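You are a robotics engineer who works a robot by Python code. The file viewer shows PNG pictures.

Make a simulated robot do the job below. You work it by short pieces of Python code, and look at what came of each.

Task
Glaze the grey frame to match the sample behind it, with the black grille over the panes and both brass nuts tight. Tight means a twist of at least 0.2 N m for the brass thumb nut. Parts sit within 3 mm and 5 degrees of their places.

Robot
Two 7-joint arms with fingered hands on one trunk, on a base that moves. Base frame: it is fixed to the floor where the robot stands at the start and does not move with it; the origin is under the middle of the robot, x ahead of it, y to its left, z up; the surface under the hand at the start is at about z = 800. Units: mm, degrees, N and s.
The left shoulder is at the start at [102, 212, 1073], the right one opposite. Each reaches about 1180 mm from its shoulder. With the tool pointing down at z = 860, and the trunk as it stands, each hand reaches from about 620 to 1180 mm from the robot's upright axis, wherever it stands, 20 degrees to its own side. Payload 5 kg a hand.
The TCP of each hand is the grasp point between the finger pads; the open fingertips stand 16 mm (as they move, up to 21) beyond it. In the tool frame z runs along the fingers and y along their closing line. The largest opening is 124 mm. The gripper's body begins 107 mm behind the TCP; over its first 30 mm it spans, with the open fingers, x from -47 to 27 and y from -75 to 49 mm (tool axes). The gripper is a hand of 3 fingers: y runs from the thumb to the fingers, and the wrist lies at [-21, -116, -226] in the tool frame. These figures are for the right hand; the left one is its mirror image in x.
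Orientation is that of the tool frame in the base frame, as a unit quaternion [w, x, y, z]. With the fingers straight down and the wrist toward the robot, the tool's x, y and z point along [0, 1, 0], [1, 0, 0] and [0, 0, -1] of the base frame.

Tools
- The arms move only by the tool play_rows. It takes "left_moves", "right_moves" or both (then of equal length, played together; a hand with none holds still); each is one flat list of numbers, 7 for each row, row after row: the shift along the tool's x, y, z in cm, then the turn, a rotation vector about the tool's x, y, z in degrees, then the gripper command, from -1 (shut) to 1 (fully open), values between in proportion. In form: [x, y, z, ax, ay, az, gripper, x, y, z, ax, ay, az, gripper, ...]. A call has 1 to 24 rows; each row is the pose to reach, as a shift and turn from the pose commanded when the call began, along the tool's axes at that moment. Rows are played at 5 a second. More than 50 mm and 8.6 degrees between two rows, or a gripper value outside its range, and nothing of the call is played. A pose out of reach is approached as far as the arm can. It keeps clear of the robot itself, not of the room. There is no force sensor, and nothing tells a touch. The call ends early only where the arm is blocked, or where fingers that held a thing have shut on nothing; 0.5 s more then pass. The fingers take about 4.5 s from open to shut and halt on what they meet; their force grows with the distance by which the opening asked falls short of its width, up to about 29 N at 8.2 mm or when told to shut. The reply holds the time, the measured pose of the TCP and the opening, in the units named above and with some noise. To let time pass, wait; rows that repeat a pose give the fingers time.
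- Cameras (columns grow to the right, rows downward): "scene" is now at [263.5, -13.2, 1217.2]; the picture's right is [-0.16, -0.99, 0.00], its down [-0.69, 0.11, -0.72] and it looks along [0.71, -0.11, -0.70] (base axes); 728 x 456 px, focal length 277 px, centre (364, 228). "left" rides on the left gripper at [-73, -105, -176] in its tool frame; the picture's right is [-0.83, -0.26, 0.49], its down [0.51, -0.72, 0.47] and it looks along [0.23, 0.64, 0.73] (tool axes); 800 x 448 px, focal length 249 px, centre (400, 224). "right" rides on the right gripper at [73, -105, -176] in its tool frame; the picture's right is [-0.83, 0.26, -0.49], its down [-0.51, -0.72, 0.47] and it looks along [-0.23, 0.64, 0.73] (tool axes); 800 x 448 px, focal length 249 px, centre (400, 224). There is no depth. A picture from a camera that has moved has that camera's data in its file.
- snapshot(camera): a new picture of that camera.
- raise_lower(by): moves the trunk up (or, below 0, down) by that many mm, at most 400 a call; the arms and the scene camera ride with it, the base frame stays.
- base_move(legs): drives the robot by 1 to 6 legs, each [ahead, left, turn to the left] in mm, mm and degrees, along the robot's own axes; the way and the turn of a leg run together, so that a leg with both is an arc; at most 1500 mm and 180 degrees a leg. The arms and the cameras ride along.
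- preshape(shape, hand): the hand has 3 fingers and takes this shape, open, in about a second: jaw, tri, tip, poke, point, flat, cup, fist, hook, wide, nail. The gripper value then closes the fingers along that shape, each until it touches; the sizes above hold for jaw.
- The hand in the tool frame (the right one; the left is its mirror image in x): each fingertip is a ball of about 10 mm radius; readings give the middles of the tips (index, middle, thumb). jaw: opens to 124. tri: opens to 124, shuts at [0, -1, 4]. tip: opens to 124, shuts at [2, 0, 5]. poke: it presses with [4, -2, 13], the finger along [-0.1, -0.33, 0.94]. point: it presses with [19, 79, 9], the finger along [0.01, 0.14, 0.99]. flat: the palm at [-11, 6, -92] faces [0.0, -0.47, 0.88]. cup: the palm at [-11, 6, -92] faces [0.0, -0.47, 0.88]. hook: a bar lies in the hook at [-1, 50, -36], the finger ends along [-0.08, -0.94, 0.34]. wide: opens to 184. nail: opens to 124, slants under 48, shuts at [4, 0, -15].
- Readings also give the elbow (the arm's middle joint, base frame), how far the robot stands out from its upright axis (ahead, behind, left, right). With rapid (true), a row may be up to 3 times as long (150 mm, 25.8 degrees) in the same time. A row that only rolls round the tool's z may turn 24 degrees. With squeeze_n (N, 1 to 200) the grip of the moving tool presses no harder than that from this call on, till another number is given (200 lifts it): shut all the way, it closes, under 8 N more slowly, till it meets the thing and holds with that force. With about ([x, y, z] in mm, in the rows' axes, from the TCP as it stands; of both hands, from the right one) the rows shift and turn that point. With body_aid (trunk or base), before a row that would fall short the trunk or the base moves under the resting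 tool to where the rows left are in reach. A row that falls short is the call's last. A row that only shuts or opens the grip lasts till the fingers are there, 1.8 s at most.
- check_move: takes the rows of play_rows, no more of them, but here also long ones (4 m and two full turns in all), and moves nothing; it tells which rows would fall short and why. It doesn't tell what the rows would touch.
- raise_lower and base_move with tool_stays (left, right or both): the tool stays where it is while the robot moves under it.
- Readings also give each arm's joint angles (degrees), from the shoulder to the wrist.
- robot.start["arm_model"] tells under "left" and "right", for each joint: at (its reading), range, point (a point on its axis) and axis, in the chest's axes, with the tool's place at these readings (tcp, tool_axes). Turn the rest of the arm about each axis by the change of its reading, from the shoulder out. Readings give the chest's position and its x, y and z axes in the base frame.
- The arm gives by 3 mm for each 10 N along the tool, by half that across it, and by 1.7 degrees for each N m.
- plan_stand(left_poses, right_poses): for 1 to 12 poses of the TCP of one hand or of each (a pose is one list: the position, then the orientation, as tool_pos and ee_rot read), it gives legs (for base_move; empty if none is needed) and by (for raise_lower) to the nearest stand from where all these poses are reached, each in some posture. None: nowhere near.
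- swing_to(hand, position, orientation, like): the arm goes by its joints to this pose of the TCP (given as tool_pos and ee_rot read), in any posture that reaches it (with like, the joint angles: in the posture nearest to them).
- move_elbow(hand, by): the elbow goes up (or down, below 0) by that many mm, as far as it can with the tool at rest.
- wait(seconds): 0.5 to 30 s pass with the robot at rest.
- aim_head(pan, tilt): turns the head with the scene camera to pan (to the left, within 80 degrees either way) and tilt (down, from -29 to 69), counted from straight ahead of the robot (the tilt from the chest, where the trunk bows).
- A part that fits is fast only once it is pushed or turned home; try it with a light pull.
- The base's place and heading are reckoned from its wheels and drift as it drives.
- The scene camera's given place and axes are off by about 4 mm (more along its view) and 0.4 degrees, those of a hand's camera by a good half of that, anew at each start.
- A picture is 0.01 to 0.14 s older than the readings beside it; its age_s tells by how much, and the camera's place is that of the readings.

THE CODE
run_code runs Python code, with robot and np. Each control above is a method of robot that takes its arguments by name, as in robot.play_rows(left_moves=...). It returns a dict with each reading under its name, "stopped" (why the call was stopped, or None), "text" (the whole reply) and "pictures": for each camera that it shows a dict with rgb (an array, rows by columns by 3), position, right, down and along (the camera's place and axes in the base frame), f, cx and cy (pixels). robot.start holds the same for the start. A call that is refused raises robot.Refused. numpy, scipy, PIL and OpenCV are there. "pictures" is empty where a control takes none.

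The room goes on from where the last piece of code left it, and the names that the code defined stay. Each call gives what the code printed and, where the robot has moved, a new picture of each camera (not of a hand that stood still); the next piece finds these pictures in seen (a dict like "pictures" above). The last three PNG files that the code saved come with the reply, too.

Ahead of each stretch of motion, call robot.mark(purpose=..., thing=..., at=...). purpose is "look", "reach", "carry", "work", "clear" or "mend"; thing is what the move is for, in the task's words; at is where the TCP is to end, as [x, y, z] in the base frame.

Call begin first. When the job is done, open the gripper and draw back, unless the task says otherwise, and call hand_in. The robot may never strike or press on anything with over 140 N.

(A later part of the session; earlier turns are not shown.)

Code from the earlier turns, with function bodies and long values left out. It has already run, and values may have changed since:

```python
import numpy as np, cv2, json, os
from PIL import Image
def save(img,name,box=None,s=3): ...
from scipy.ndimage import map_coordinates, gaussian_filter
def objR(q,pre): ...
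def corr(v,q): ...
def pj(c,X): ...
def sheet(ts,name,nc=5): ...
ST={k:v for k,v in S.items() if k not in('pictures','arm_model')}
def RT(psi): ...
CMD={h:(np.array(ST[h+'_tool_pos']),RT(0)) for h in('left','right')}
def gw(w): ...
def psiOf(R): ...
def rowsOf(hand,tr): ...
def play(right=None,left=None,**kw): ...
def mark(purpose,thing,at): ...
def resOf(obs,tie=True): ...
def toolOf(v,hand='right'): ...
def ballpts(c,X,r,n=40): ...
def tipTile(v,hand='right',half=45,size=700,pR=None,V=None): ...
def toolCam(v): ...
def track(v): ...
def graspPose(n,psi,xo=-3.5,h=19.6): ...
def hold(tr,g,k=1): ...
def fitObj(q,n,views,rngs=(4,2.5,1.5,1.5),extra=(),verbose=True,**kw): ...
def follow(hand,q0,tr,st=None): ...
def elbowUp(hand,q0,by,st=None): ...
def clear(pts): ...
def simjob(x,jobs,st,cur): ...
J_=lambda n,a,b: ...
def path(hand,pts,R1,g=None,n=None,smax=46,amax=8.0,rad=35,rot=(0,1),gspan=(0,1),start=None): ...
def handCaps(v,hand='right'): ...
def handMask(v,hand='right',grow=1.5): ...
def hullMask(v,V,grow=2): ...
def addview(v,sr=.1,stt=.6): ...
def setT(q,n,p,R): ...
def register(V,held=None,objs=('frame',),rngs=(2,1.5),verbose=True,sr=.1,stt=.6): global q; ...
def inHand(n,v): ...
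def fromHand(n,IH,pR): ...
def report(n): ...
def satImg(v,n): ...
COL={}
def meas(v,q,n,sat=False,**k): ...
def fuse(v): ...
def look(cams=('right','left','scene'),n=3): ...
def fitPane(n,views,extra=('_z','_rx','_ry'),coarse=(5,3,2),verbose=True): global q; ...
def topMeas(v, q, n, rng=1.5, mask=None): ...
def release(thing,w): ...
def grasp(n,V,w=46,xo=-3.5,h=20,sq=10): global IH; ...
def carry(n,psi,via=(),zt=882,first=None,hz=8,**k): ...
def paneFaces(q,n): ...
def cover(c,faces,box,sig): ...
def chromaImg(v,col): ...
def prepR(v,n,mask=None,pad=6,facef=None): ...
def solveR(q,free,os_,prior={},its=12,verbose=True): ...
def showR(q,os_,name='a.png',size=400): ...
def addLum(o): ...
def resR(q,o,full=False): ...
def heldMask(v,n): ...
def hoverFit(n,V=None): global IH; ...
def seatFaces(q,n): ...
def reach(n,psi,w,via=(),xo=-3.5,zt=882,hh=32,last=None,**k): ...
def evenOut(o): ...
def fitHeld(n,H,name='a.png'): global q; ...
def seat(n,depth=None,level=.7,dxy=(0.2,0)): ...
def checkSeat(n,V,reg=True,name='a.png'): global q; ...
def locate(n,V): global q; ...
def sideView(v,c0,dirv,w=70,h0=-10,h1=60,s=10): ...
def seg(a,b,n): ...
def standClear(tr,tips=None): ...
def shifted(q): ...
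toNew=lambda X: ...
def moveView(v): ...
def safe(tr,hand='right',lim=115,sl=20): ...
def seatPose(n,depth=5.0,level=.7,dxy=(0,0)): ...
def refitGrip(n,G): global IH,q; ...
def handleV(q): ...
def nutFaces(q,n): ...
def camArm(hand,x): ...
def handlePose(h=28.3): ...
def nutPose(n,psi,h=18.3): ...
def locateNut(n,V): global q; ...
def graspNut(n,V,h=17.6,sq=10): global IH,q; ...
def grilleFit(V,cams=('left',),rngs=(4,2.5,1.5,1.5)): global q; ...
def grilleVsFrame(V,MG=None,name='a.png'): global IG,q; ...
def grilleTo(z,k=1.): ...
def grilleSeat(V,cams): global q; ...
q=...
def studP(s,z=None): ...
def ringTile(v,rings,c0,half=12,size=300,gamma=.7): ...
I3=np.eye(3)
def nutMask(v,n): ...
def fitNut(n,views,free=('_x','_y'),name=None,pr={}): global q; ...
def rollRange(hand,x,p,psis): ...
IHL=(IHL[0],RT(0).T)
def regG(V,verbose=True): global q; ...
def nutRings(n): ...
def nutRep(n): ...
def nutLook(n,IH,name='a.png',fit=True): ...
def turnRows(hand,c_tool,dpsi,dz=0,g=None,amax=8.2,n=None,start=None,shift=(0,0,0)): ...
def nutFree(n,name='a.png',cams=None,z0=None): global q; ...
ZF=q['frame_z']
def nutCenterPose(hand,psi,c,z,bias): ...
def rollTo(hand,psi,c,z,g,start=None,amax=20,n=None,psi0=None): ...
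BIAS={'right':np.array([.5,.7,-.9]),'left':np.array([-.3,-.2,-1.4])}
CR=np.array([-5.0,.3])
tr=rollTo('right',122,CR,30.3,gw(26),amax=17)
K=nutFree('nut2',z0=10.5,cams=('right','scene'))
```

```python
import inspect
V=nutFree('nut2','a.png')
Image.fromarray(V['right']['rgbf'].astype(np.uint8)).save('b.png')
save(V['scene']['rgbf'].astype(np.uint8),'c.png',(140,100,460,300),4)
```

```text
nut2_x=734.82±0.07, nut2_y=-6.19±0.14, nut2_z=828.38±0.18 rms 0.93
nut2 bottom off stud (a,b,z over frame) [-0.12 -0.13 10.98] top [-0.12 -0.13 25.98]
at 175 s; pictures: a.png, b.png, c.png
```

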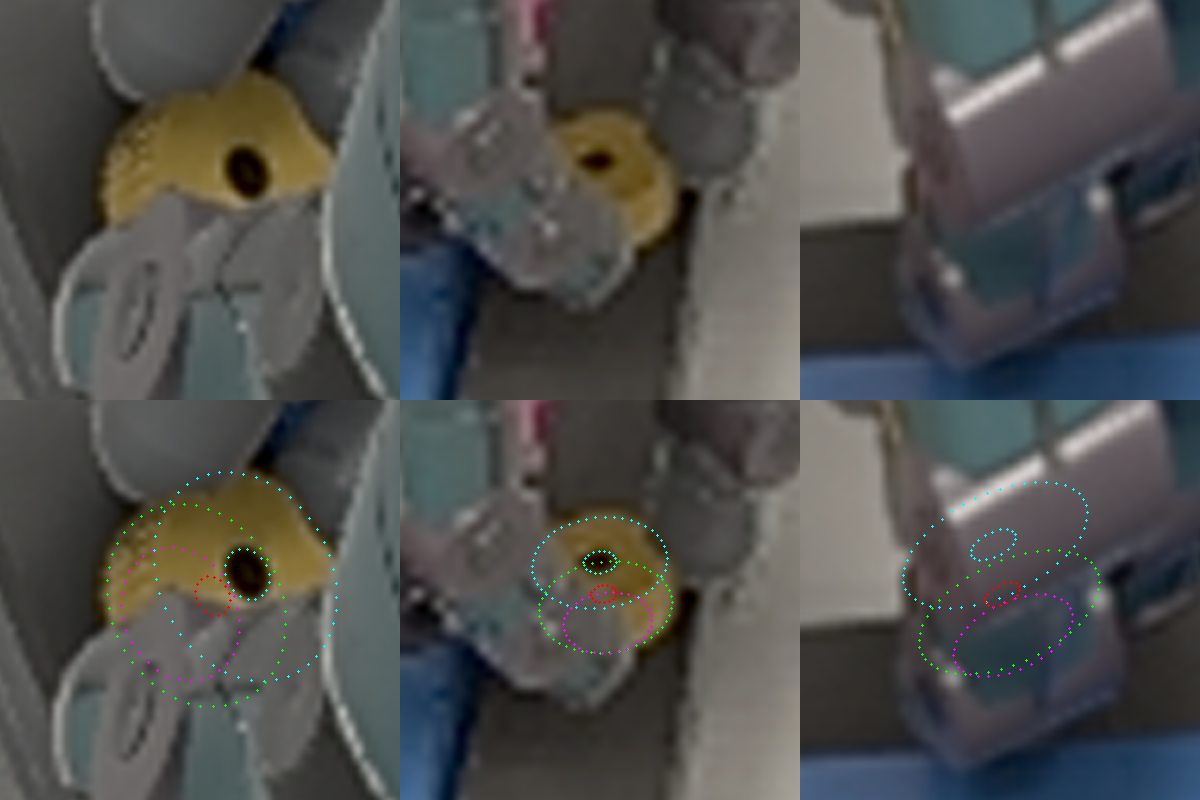

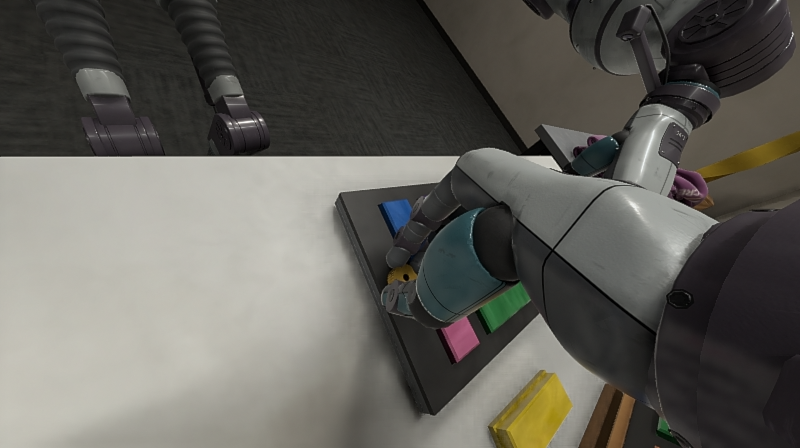

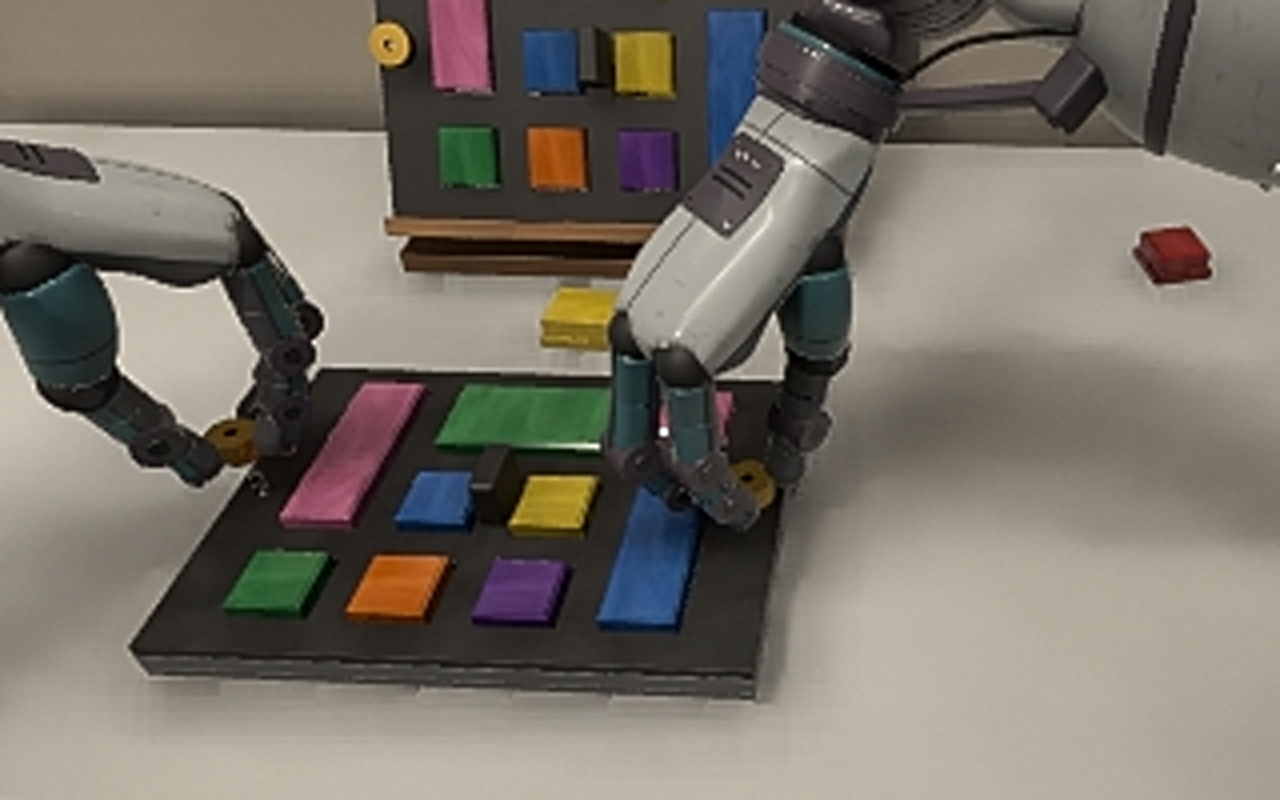

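```python
tr=rollTo('right',-40,CR,30.3,-1,amax=17)
print(len(tr), safe(tr,'right'))
mark('work','right brass nut',tr[-1][0])
r=play(tr,squeeze_n=10)
print(r['stopped'],r['right_tool_pos'],r['right_grip_width'],r['right_fingertips'])
V=nutFree('nut2','a.png',cams=('right','left'))
print(track(V['right']))
```

```text
stand clearance 178.0
rows 11 elbow clearance 251 ik err 0.0 [ 130.   26.  -93.  118.   63. -111.  127.]
11 [(array([730.12,  -9.29, 848.59]), array([[-0.9 , -0.44,  0.  ],
       [-0.44,  0.9 ,  0.  ],
       [ 0.  ,  0.  , -1.  ]]), -1), (array([729.59,  -7.93, 848.59]), array([[-0.99, -0.17,  0.  ],
       [-0.17,  0.99,  0.  ],
       [ 0.  ,  0.  , -1.  ]]), -1), (array([729.47,  -6.47, 848.59]), array([[-0.99,  0.12,  0.  ],
       [ 0.12,  0.99,  0.  ],
       [ 0.  ,  0.  , -1.  ]]), -1), (array([729.77,  -5.05, 848.59]), array([[-0.91,  0.4 ,  0.  ],
       [ 0.4 ,  0.91,  0.  ],
       [ 0.  ,  0.  , -1.  ]]), -1), (array([730.48,  -3.77, 848.59]), array([[-0.76,  0.65,  0.  ],
       [ 0.65,  0.76,  0.  ],
       [ 0.  ,  0.  , -1.  ]]), -1), (array([731.52,  -2.75, 848.59]), array([[-0.54,  0.84,  0.  ],
       [ 0.84,  0.54,  0.  ],
       [ 0.  ,  0.  , -1.  ]]), -1), (array([732.81,  -2.07, 848.59]), array([[-0.27,  0.96,  0.  ],
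       [ 0.96,  0.27,  0.  ],
       [ 0.  ,  0.  , -1.  ]]), -1), (array([734.24,  -1.79, 848.59]), array([[ 0.02,  1.  ,  0.  ],
       [ 1.  , -0.02,  0.  ],
       [ 0.  ,  0.  , -1.  ]]), -1), (array([735.7 ,  -1.94, 848.59]), array([[ 0.3 ,  0.95,  0.  ],
       [ 0.95, -0.3 ,  0.  ],
       [ 0.  ,  0.  , -1.  ]]), -1), (array([737.04,  -2.5 , 848.59]), array([[ 0.57,  0.82,  0.  ],
       [ 0.82, -0.57,  0.  ],
       [ 0.  ,  0.  , -1.  ]]), -1), (array([737.45,  -2.77, 848.59]), array([[ 0.64,  0.77,  0.  ],
       [ 0.77, -0.64,  0.  ],
       [ 0.  ,  0.  , -1.  ]]), -1)]
t 177.9 stopped None
right [737.5, -0.8, 847.2] err [ 0.05  1.97 -1.39] [ 0.34 -0.73  0.05] psi -39.9 w 12.3 [[9.1, 13.8, 5.0], [-15.9, 18.3, 5.2], [0.0, -19.0, 4.0]] 
   q [135.1, 25.3, -98.9, 118.2, 65.6, -106.3, 130.2] elbow [611.1, -385.5, 1133.3] chest [150.9, 1.0, 1085.5]
None [737.5, -0.8, 847.2] 12.3 [[9.1, 13.8, 5.0], [-15.9, 18.3, 5.2], [0.0, -19.0, 4.0]]
nut2_x=734.74±0.10, nut2_y=-6.06±0.22, nut2_z=825.42±0.28 rms 0.92
nut2 bottom off stud (a,b,z over frame) [-0.23 -0.01  8.03] top [-0.23 -0.01 23.03]
(array([ 0.31,  1.83, -1.62]), array([ 0.38, -0.84,  0.06]))
at 178 s; pictures: scene, right, a.png
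```

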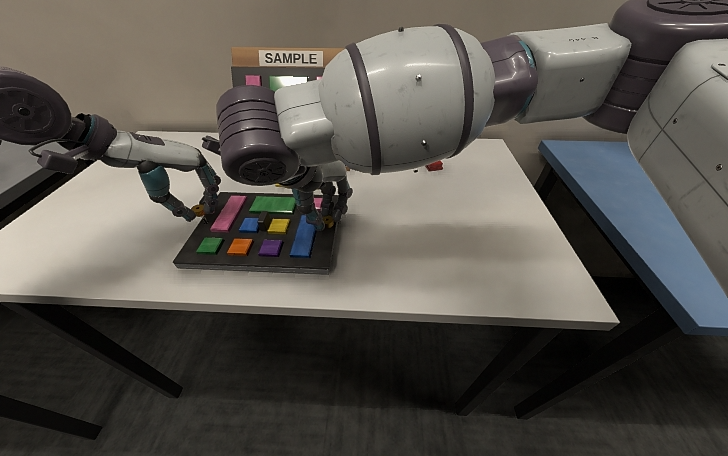

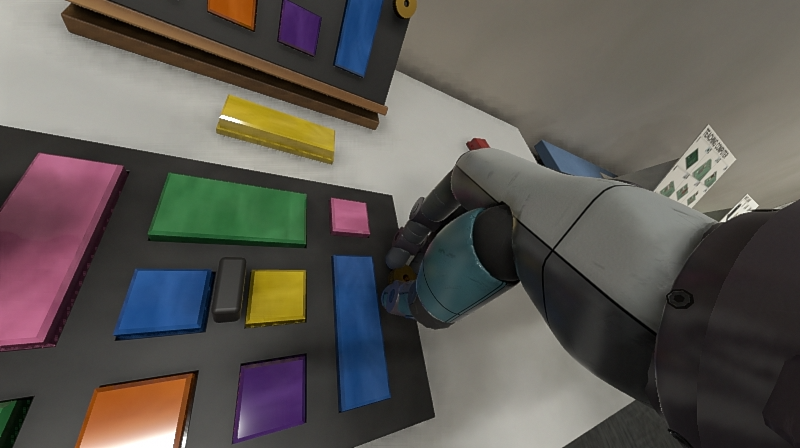

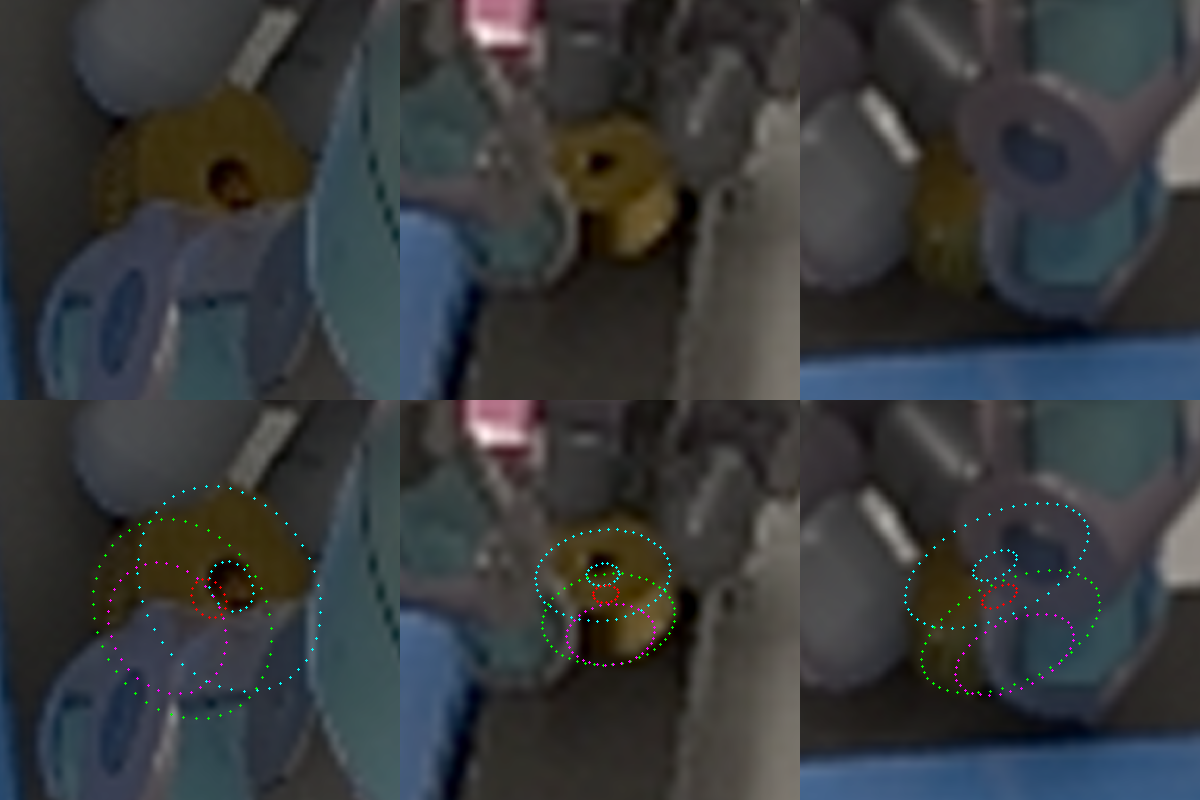

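```python
V=nutFree('nut2','a.png',cams=('right','scene'),z0=10)
V=look(n=8)
regG(V,False)
for cams in (['scene'],['right'],['right','scene']):
    setT(q,'nut2',studP(-1,10),I3)
    fitNut('nut2',[V[c] for c in cams],('_z',),None,{}); nutRep('nut2')
im=V['right']['rgbf']; save(np.clip(im*2.2,0,255).astype(np.uint8),'b.png',(370,245,440,305),14)
```

```text
nut2_x=734.68±0.10, nut2_y=-5.26±0.13, nut2_z=826.73±0.18 rms 0.82
nut2 bottom off stud (a,b,z over frame) [-0.45  0.76  9.34] top [-0.45  0.76 24.34]
nut2_z=827.61±0.19 rms 0.67
nut2 bottom off stud (a,b,z over frame) [ 0.    0.   10.22] top [ 0.    0.   25.22]
nut2_z=825.23±0.12 rms 0.82
nut2 bottom off stud (a,b,z over frame) [0.   0.   7.84] top [ 0.    0.   22.84]
nut2_z=825.81±0.10 rms 0.83
nut2 bottom off stud (a,b,z over frame) [0.   0.   8.42] top [ 0.    0.   23.42]
at 178 s; pictures: a.png, b.png
```

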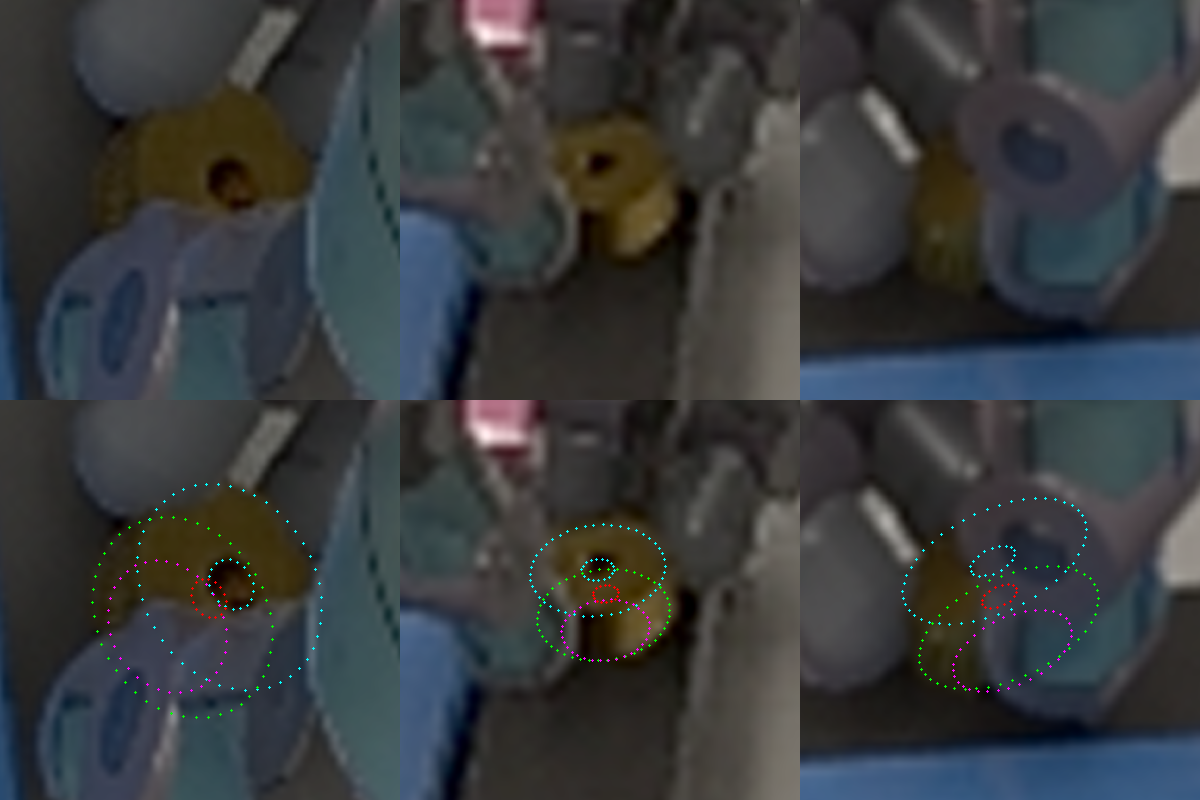

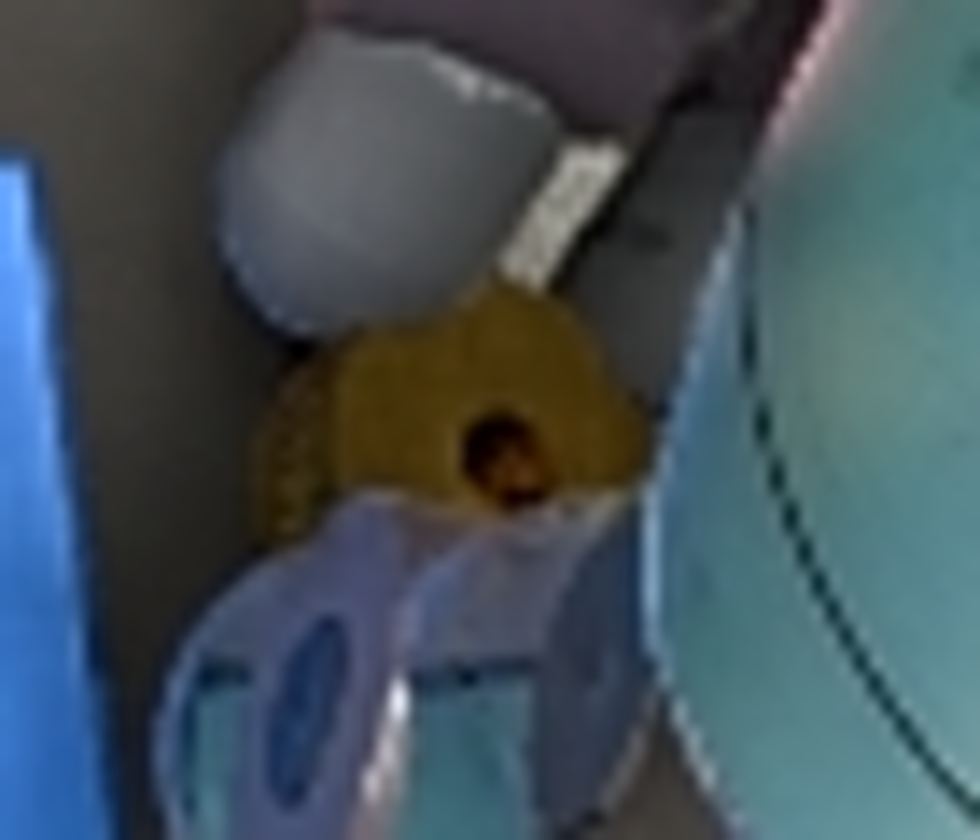

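```python
GO=gw(27)
p0,R0=CMD['right']
tr=[(p0,R0,GO)]+rollTo('right',12,CR,30.3,GO,amax=17)
mark('work','right brass nut',tr[-1][0])
r=play(tr)
V=nutFree('nut2','a.png',cams=('right','left'))
for cams in (['scene'],['right'],['left']):
    setT(q,'nut2',studP(-1,10),I3)
    try: fitNut('nut2',[V[c] for c in cams],('_z',),None,{}); nutRep('nut2')
    except Exception as e: print(cams,e)
print(track(V['right']))
```

```text
t 180.4 stopped None
right [733.8, -1.9, 848.0] err [ 0.67  0.07 -0.59] [-0.02 -0.57 -0.23] psi 11.8 w 27.4 [[8.5, 21.8, 4.1], [-15.7, 22.8, 4.8], [0.9, -25.3, 3.2]] 
   q [137.3, 38.2, -101.9, 125.8, 55.7, -73.5, 83.3] elbow [563.7, -479.1, 1140.6] chest [150.8, 1.2, 1086.1]
nut2_x=735.60±0.06, nut2_y=-5.74±0.08, nut2_z=826.64±0.08 rms 0.43
nut2 bottom off stud (a,b,z over frame) [0.55 0.48 9.25] top [ 0.55  0.48 24.25]
['scene'] need at least one array to concatenate
nut2_z=827.82±0.09 rms 0.51
nut2 bottom off stud (a,b,z over frame) [ 0.    0.   10.43] top [ 0.    0.   25.43]
nut2_z=826.28±0.05 rms 0.40
nut2 bottom off stud (a,b,z over frame) [0.   0.   8.89] top [ 0.    0.   23.89]
(array([ 0.64,  0.3 , -0.67]), array([ 0.03, -0.62, -0.2 ]))
at 180 s; pictures: scene, right, a.png
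```

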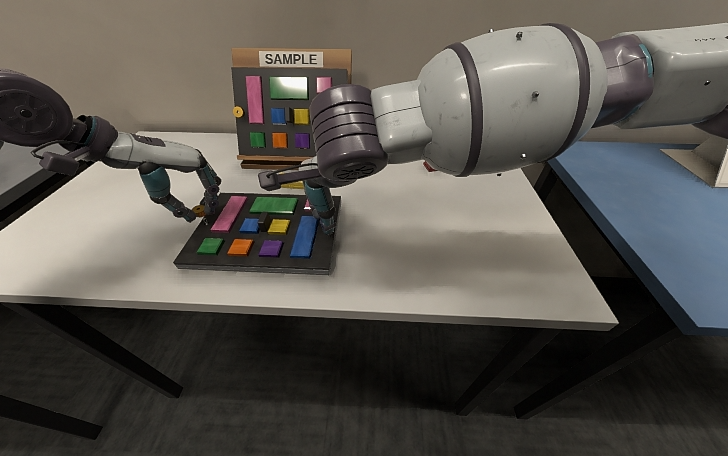

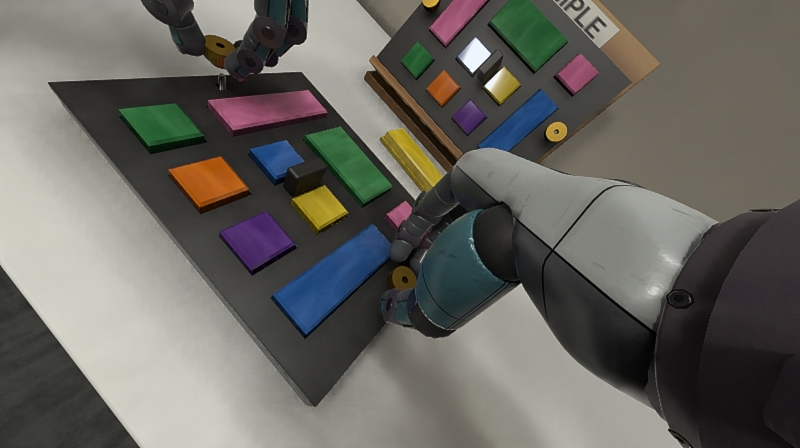

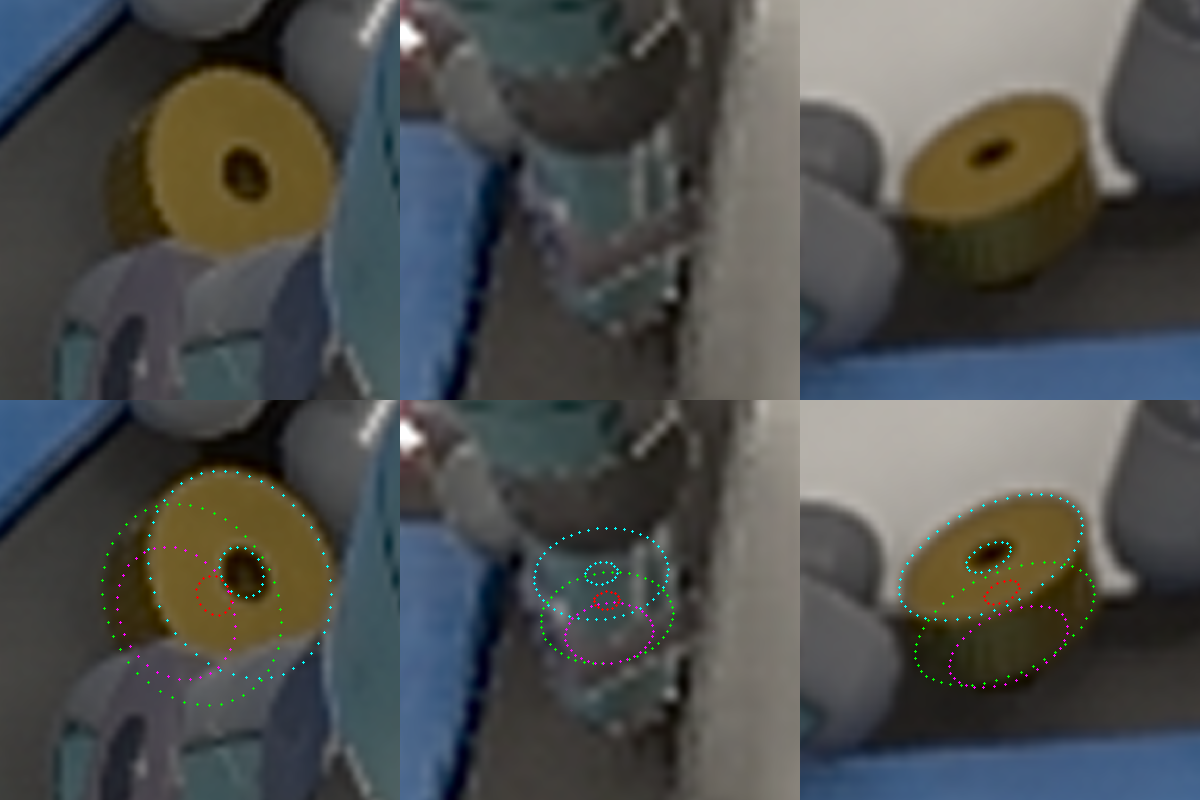

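```python
V=nutLook('nut1',IHL,'a.png')
print(ST['left_tool_pos'],CMD['left'][0])
```

```text
track (array([-0.95,  0.35, -1.93]), array([ 0.03, -0.14, -0.11]))
nut1 bottom off stud (a,b,z over frame) [-0.96  0.16 30.08] top [-0.99  0.15 45.08]
nut1_x=786.31±0.11, nut1_y=243.77±0.09, nut1_z=846.70±0.05, nut1_rx=-0.94±0.28, nut1_ry=0.05±0.40 rms 0.45
nut1 bottom off stud (a,b,z over frame) [-0.73  1.08 29.31] top [-0.56  1.26 44.31]
[782.3, 240.6, 863.7] [783.16 240.19 865.59]
at 180 s; pictures: a.png
```

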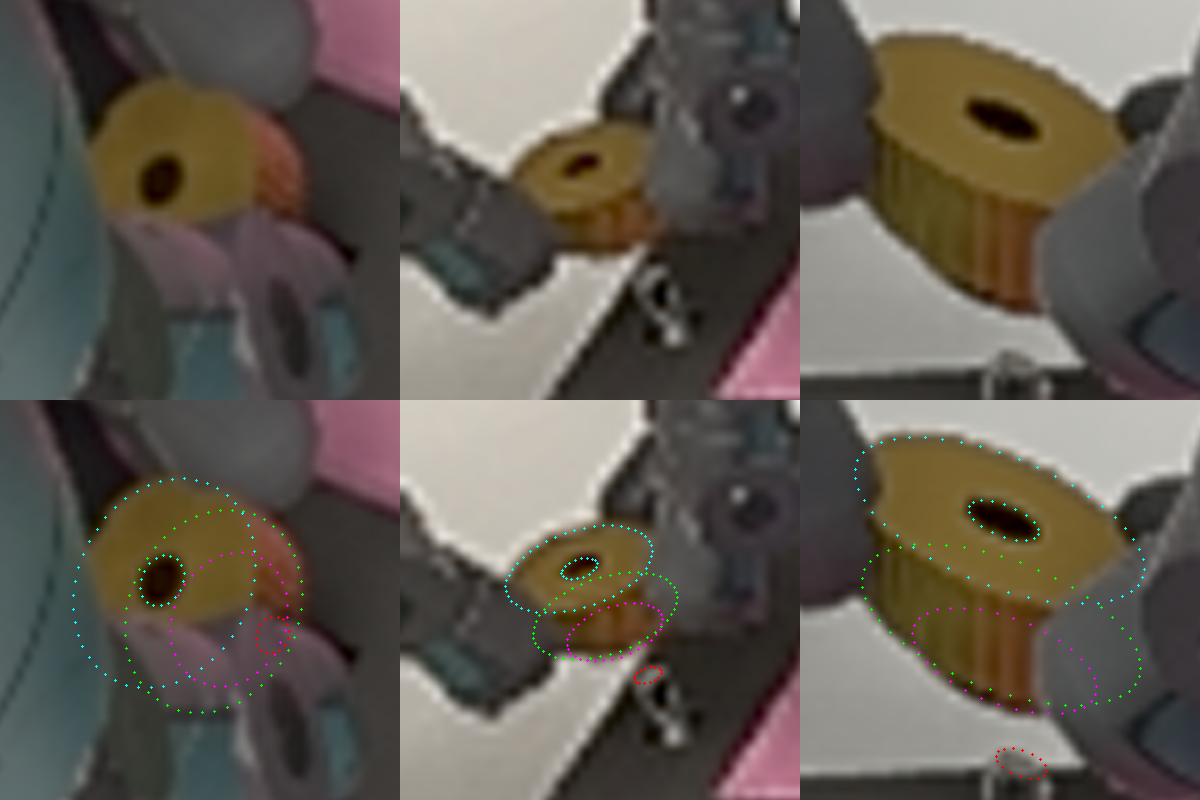

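```python
p0,R0=CMD['left']; RF=objR(q,'frame')
d=RF@np.array([0.3,-0.7,0])
tr=[(p0+d*min(1,u/6)+[0,0,-u],R0,-1) for u in (2,5.5,8.5,11,13,14.7,16)]
mark('carry','left brass nut',tr[-1][0])
r=play(left=tr)
V=nutLook('nut1',IHL,'a.png')
```

```text
t 182.4 stopped None
left [783.3, 238.8, 848.0] err [-0.01 -0.64 -1.59] [-0.03 -0.25 -0.08] psi -52.1 w 14.3 [[-8.8, 14.6, 5.1], [14.7, 17.1, 5.0], [-0.3, -18.4, 3.0]] 
   q [115.0, 65.4, -75.7, 111.6, 91.4, -58.2, -7.9] elbow [395.7, 632.8, 1034.3] chest [150.5, 1.0, 1086.1]
track (array([-0.04, -0.61, -1.32]), array([-0.07, -0.2 , -0.11]))
nut1 bottom off stud (a,b,z over frame) [ 0.45 -1.31 14.69] top [ 0.4  -1.31 29.69]
nut1_x=787.13±0.11, nut1_y=242.42±0.09, nut1_z=831.46±0.06, nut1_rx=-0.08±0.28, nut1_ry=-0.34±0.41 rms 0.50
nut1 bottom off stud (a,b,z over frame) [ 0.34 -0.07 14.07] top [ 0.29  0.   29.07]
at 182 s; pictures: scene, left, a.png
```

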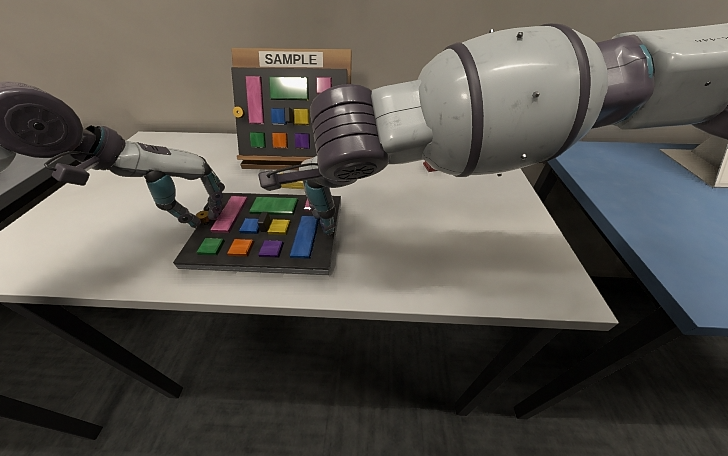

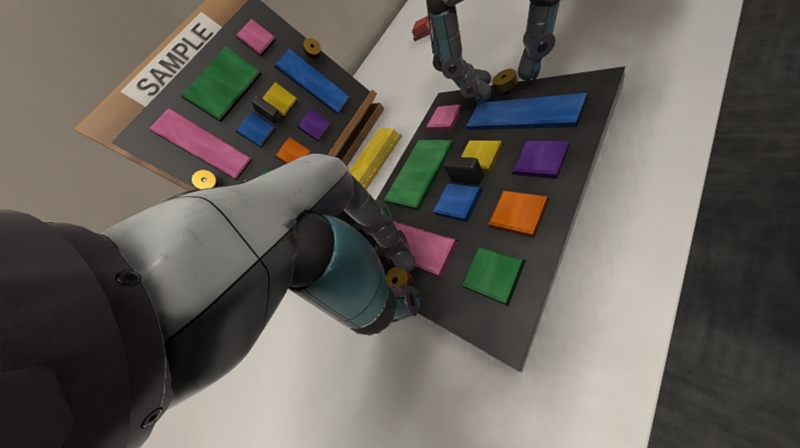

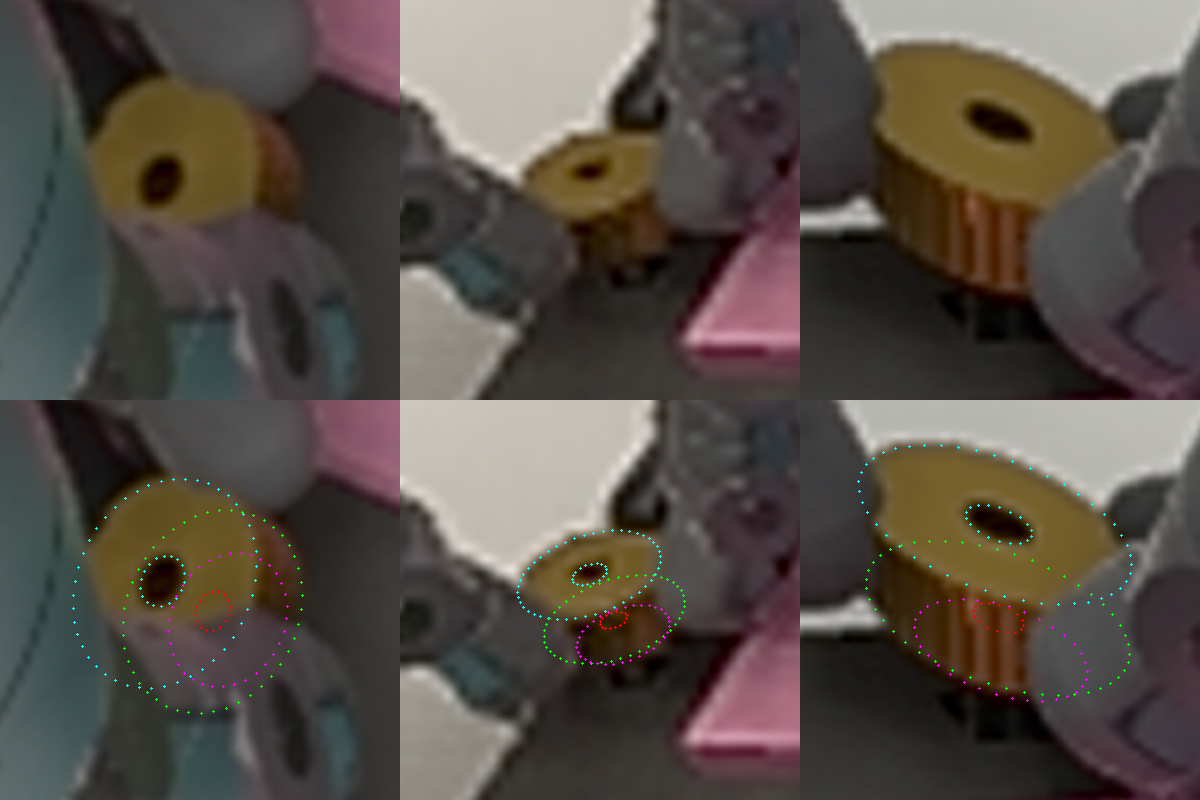

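```python
p0,R0=CMD['left']
mark('work','left brass nut',p0)
r=play(left=[(p0,R0,GO)])
V=nutFree('nut1','a.png')
V=nutFree('nut2',None,cams=('right','left'))
CL=[5,.3]
trL=rollTo('left',27,CL,29.8,GO,amax=17,n=8); trR=rollTo('right',122,CR,29.5,GO,amax=17,n=8)
print(len(trL),len(trR))
print(robot.check_move(left_moves=rowsOf('left',trL),right_moves=rowsOf('right',trR))['text'])
```

```text
t 183.9 stopped None
left [783.1, 238.7, 848.0] err [-0.21 -0.74 -1.59] [-0.07 -0.15 -0.19] psi -52.2 w 29.5 [[-9.6, 26.2, 5.0], [14.9, 22.6, 5.7], [-0.4, -25.3, 3.5]] 
   q [114.9, 65.4, -75.7, 111.6, 91.4, -58.1, -7.9] elbow [395.7, 632.8, 1034.3] chest [150.5, 1.0, 1086.1]
nut1_x=786.37±0.06, nut1_y=242.58±0.06, nut1_z=828.32±0.06 rms 0.46
nut1 bottom off stud (a,b,z over frame) [-0.43 -0.07 10.93] top [-0.43 -0.07 25.93]
nut2_x=735.11±0.06, nut2_y=-4.66±0.07, nut2_z=827.22±0.07 rms 0.43
nut2 bottom off stud (a,b,z over frame) [-0.16  1.44  9.83] top [-0.16  1.44 24.83]
8 8
every row is in reach
left fingertips at the last pose, as now bent (base frame): [[817.0, 242.0, 842.0], [803.0, 262.0, 842.0], [767.0, 227.0, 843.0]]
right fingertips at the last pose, as now bent (base frame): [[711.0, 5.0, 841.0], [732.0, 19.0, 841.0], [744.0, -31.0, 843.0]]
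at 184 s; pictures: scene, left, a.png
```

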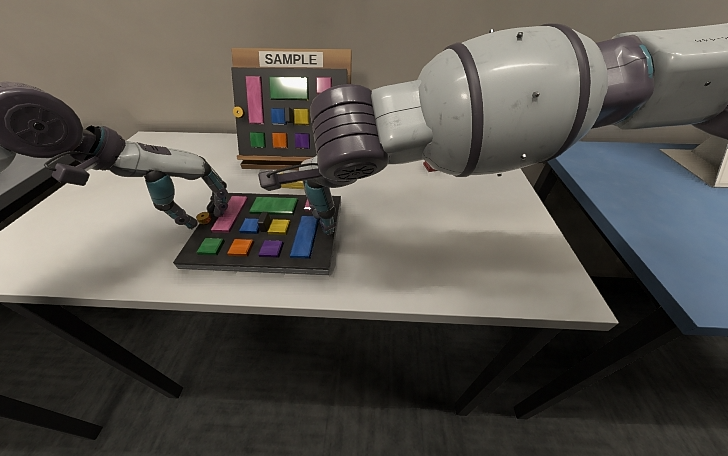

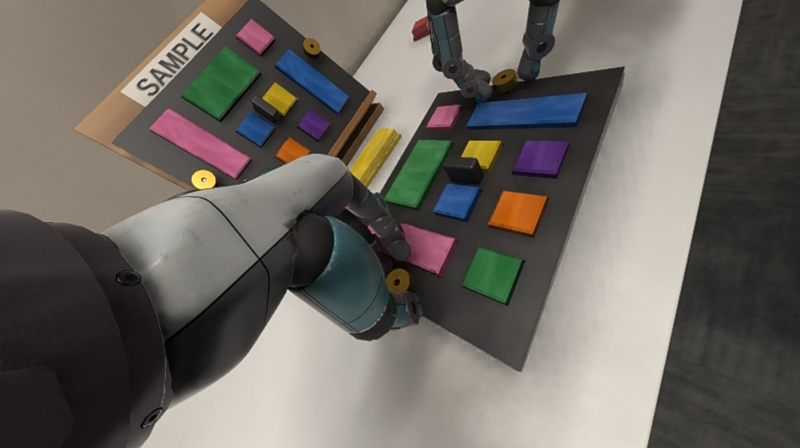

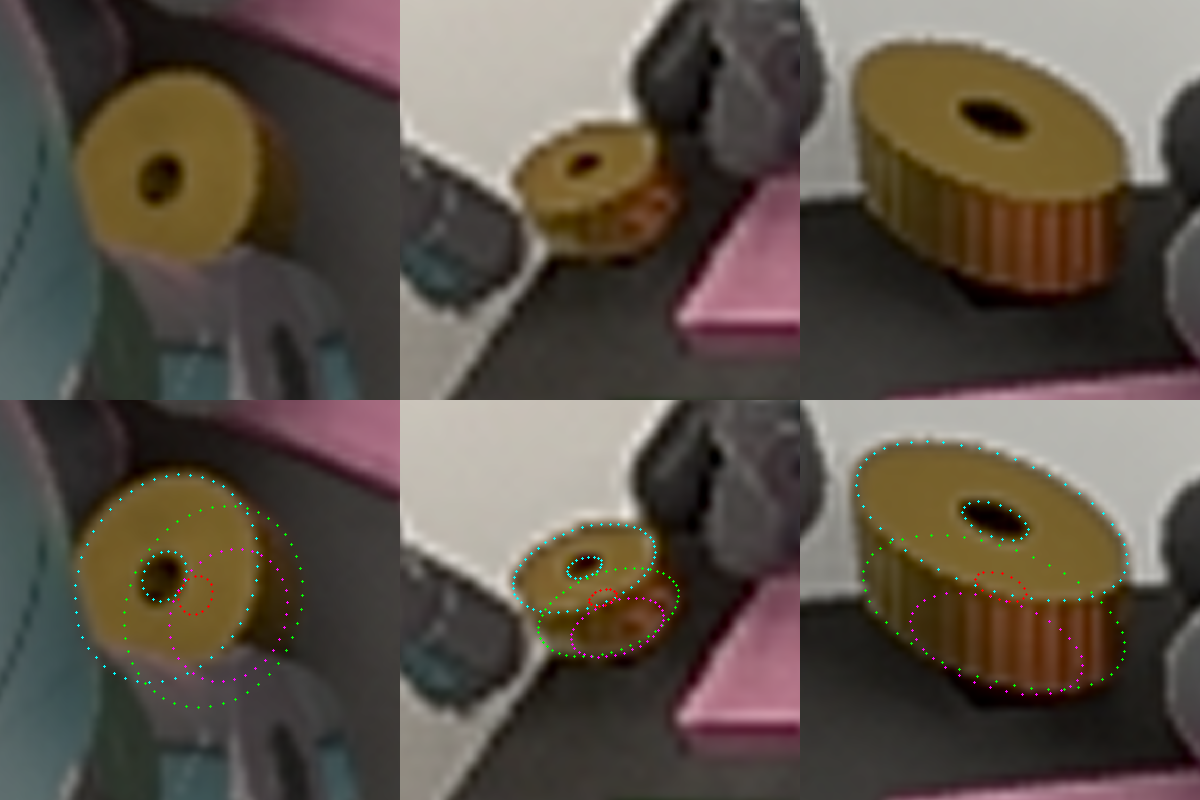

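```python
Vref=V
mark('work','both brass nuts',trL[-1][0])
r=play(hold(trR,-1),hold(trL,-1),squeeze_n=10)
V=nutFree('nut2','a.png',cams=('right','scene'))
V=nutFree('nut1','b.png',cams=('left',))
print(track(V['right']),track(V['left']))
```

```text
t 187.6 stopped None
right [730.7, -9.4, 845.5] err [ 0.32  0.3  -2.29] [ 0.09 -0.33  0.05] psi 122.0 w 16.4 [[8.8, 15.1, 5.4], [-16.3, 17.4, 4.6], [0.2, -19.5, 3.3]] 
   q [127.9, 37.0, -91.4, 99.3, 123.7, -71.4, -65.7] elbow [569.9, -471.0, 1078.7] chest [150.5, -0.1, 1085.3]
left [788.9, 237.4, 846.5] err [-0.21 -0.77 -2.09] [-0.06 -0.1  -0.09] psi 26.9 w 15.2 [[-9.1, 13.7, 4.7], [14.6, 17.5, 4.4], [0.2, -19.6, 3.1]] 
   q [118.1, 56.2, -79.6, 122.2, 50.3, -95.5, 88.9] elbow [461.4, 589.9, 1033.0] chest [150.5, -0.1, 1085.3]
nut2_x=734.63±0.07, nut2_y=-6.29±0.13, nut2_z=828.02±0.17 rms 0.91
nut2 bottom off stud (a,b,z over frame) [-0.29 -0.26 10.63] top [-0.29 -0.26 25.63]
nut1_x=786.96±0.16, nut1_y=242.39±0.26, nut1_z=828.41±0.41 rms 0.59
nut1 bottom off stud (a,b,z over frame) [ 0.19 -0.14 11.01] top [ 0.19 -0.14 26.01]
(array([ 0.44,  0.24, -1.8 ]), array([ 0.1 , -0.36,  0.07])) (array([-0.38, -0.83, -1.88]), array([-0.11, -0.09, -0.06]))
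at 188 s; pictures: scene, right, left, a.png, b.png
```

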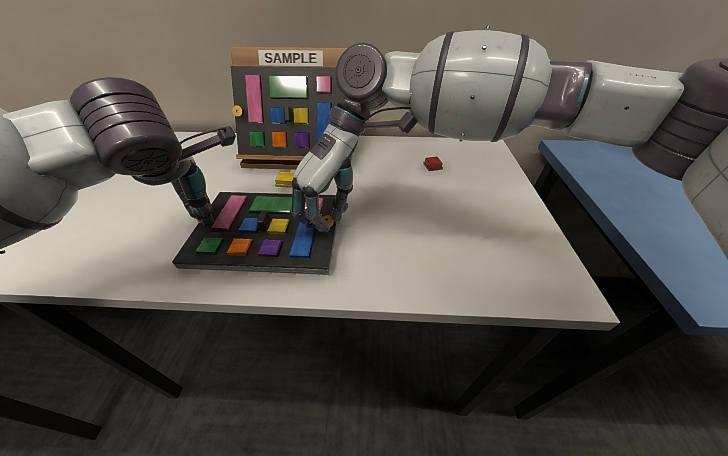

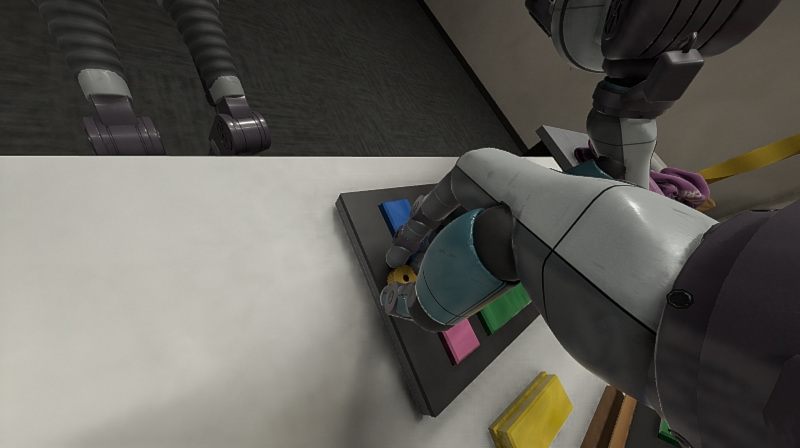

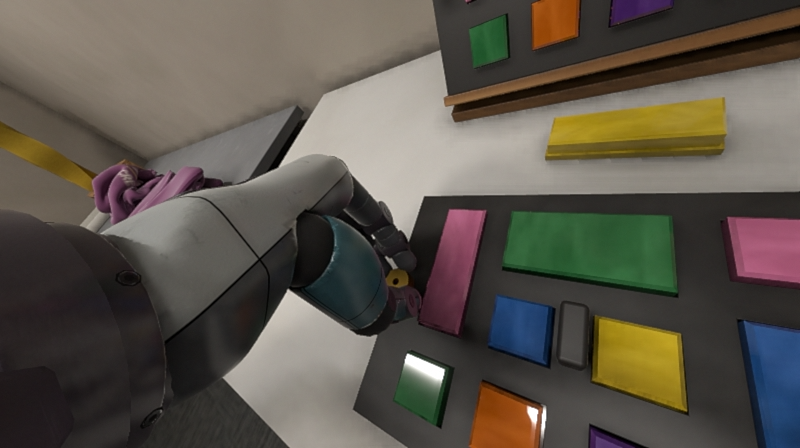

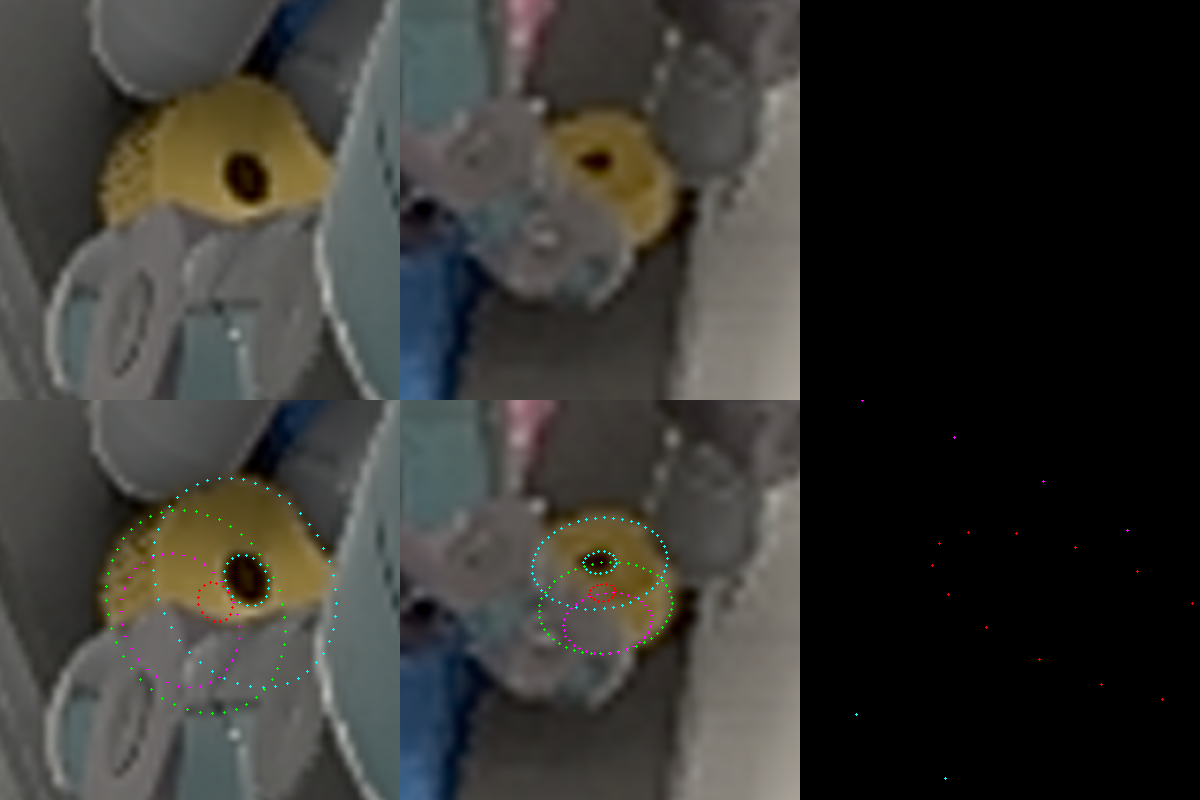

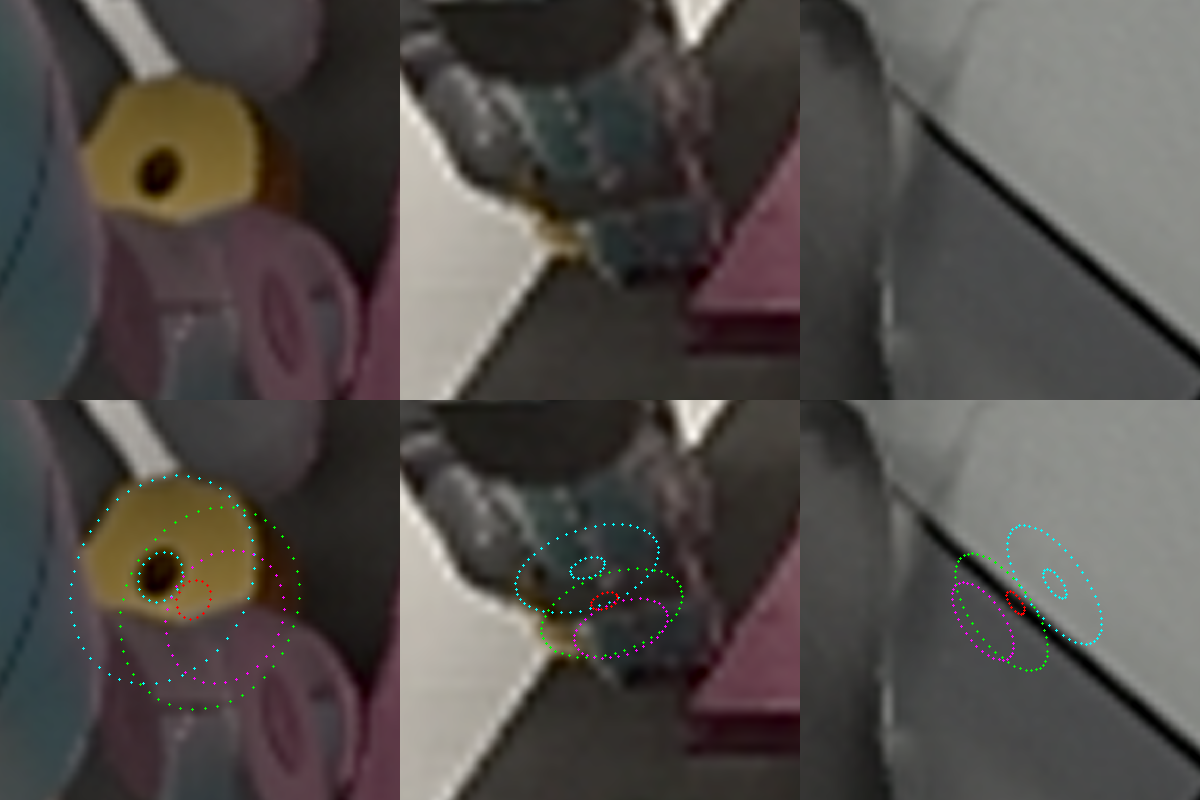

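```python
Vref2=V
trL=rollTo('left',-135,CL,29.8,-1,amax=17,n=11); trR=rollTo('right',-40,CR,29.2,-1,amax=17,n=11)
print(len(trL),len(trR))
c=robot.check_move(left_moves=rowsOf('left',trL),right_moves=rowsOf('right',trR))['text']; print(c)
assert 'every row is in reach' in c
_=safe(trL,'left')
mark('work','both brass nuts',trL[-1][0])
r=play(trR,trL)
V=nutFree('nut2','a.png',cams=('right','scene'),z0=10)
V=nutFree('nut1','b.png',cams=('scene',),z0=10)
Vref3=V
```

```text
11 11
every row is in reach
left fingertips at the last pose, as now bent (base frame): [[767.0, 243.0, 842.0], [782.0, 224.0, 842.0], [798.0, 261.0, 844.0]]
right fingertips at the last pose, as now bent (base frame): [[755.0, -5.0, 841.0], [740.0, -26.0, 841.0], [723.0, 10.0, 843.0]]
rows 11 elbow clearance 278 ik err 0.0 [ 116.   48.  -74.   86.  120. -101.  -92.]
t 190.6 stopped None
right [738.6, -1.9, 846.1] err [ 1.15  0.87 -1.39] [ 0.35 -0.47 -0.31] psi -40.3 w 16.8 [[9.1, 14.7, 4.1], [-16.5, 16.5, 4.0], [0.9, -18.7, 3.8]] 
   q [138.3, 24.7, -102.3, 117.9, 68.0, -103.4, 131.4] elbow [609.7, -380.2, 1151.4] chest [151.3, -0.1, 1084.2]
left [783.0, 247.3, 846.8] err [-0.78  0.79 -1.79] [-0.15 -0.06 -0.03] psi -135.0 w 13.7 [[-9.1, 13.3, 5.6], [15.5, 17.0, 4.7], [0.6, -18.2, 2.8]] 
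   q [116.6, 48.5, -74.6, 86.5, 120.1, -100.7, -92.4] elbow [507.8, 549.4, 1020.8] chest [151.3, -0.1, 1084.2]
nut2_x=734.76±0.10, nut2_y=-5.19±0.13, nut2_z=826.35±0.19 rms 0.78
nut2 bottom off stud (a,b,z over frame) [-0.39  0.85  8.96] top [-0.39  0.85 23.96]
nut1_x=786.81±0.30, nut1_y=242.55±0.30, nut1_z=830.20±0.89 rms 0.18
nut1 bottom off stud (a,b,z over frame) [ 0.   -0.   12.81] top [ 0.   -0.   27.81]
at 191 s; pictures: scene, right, left, a.png, b.png
```

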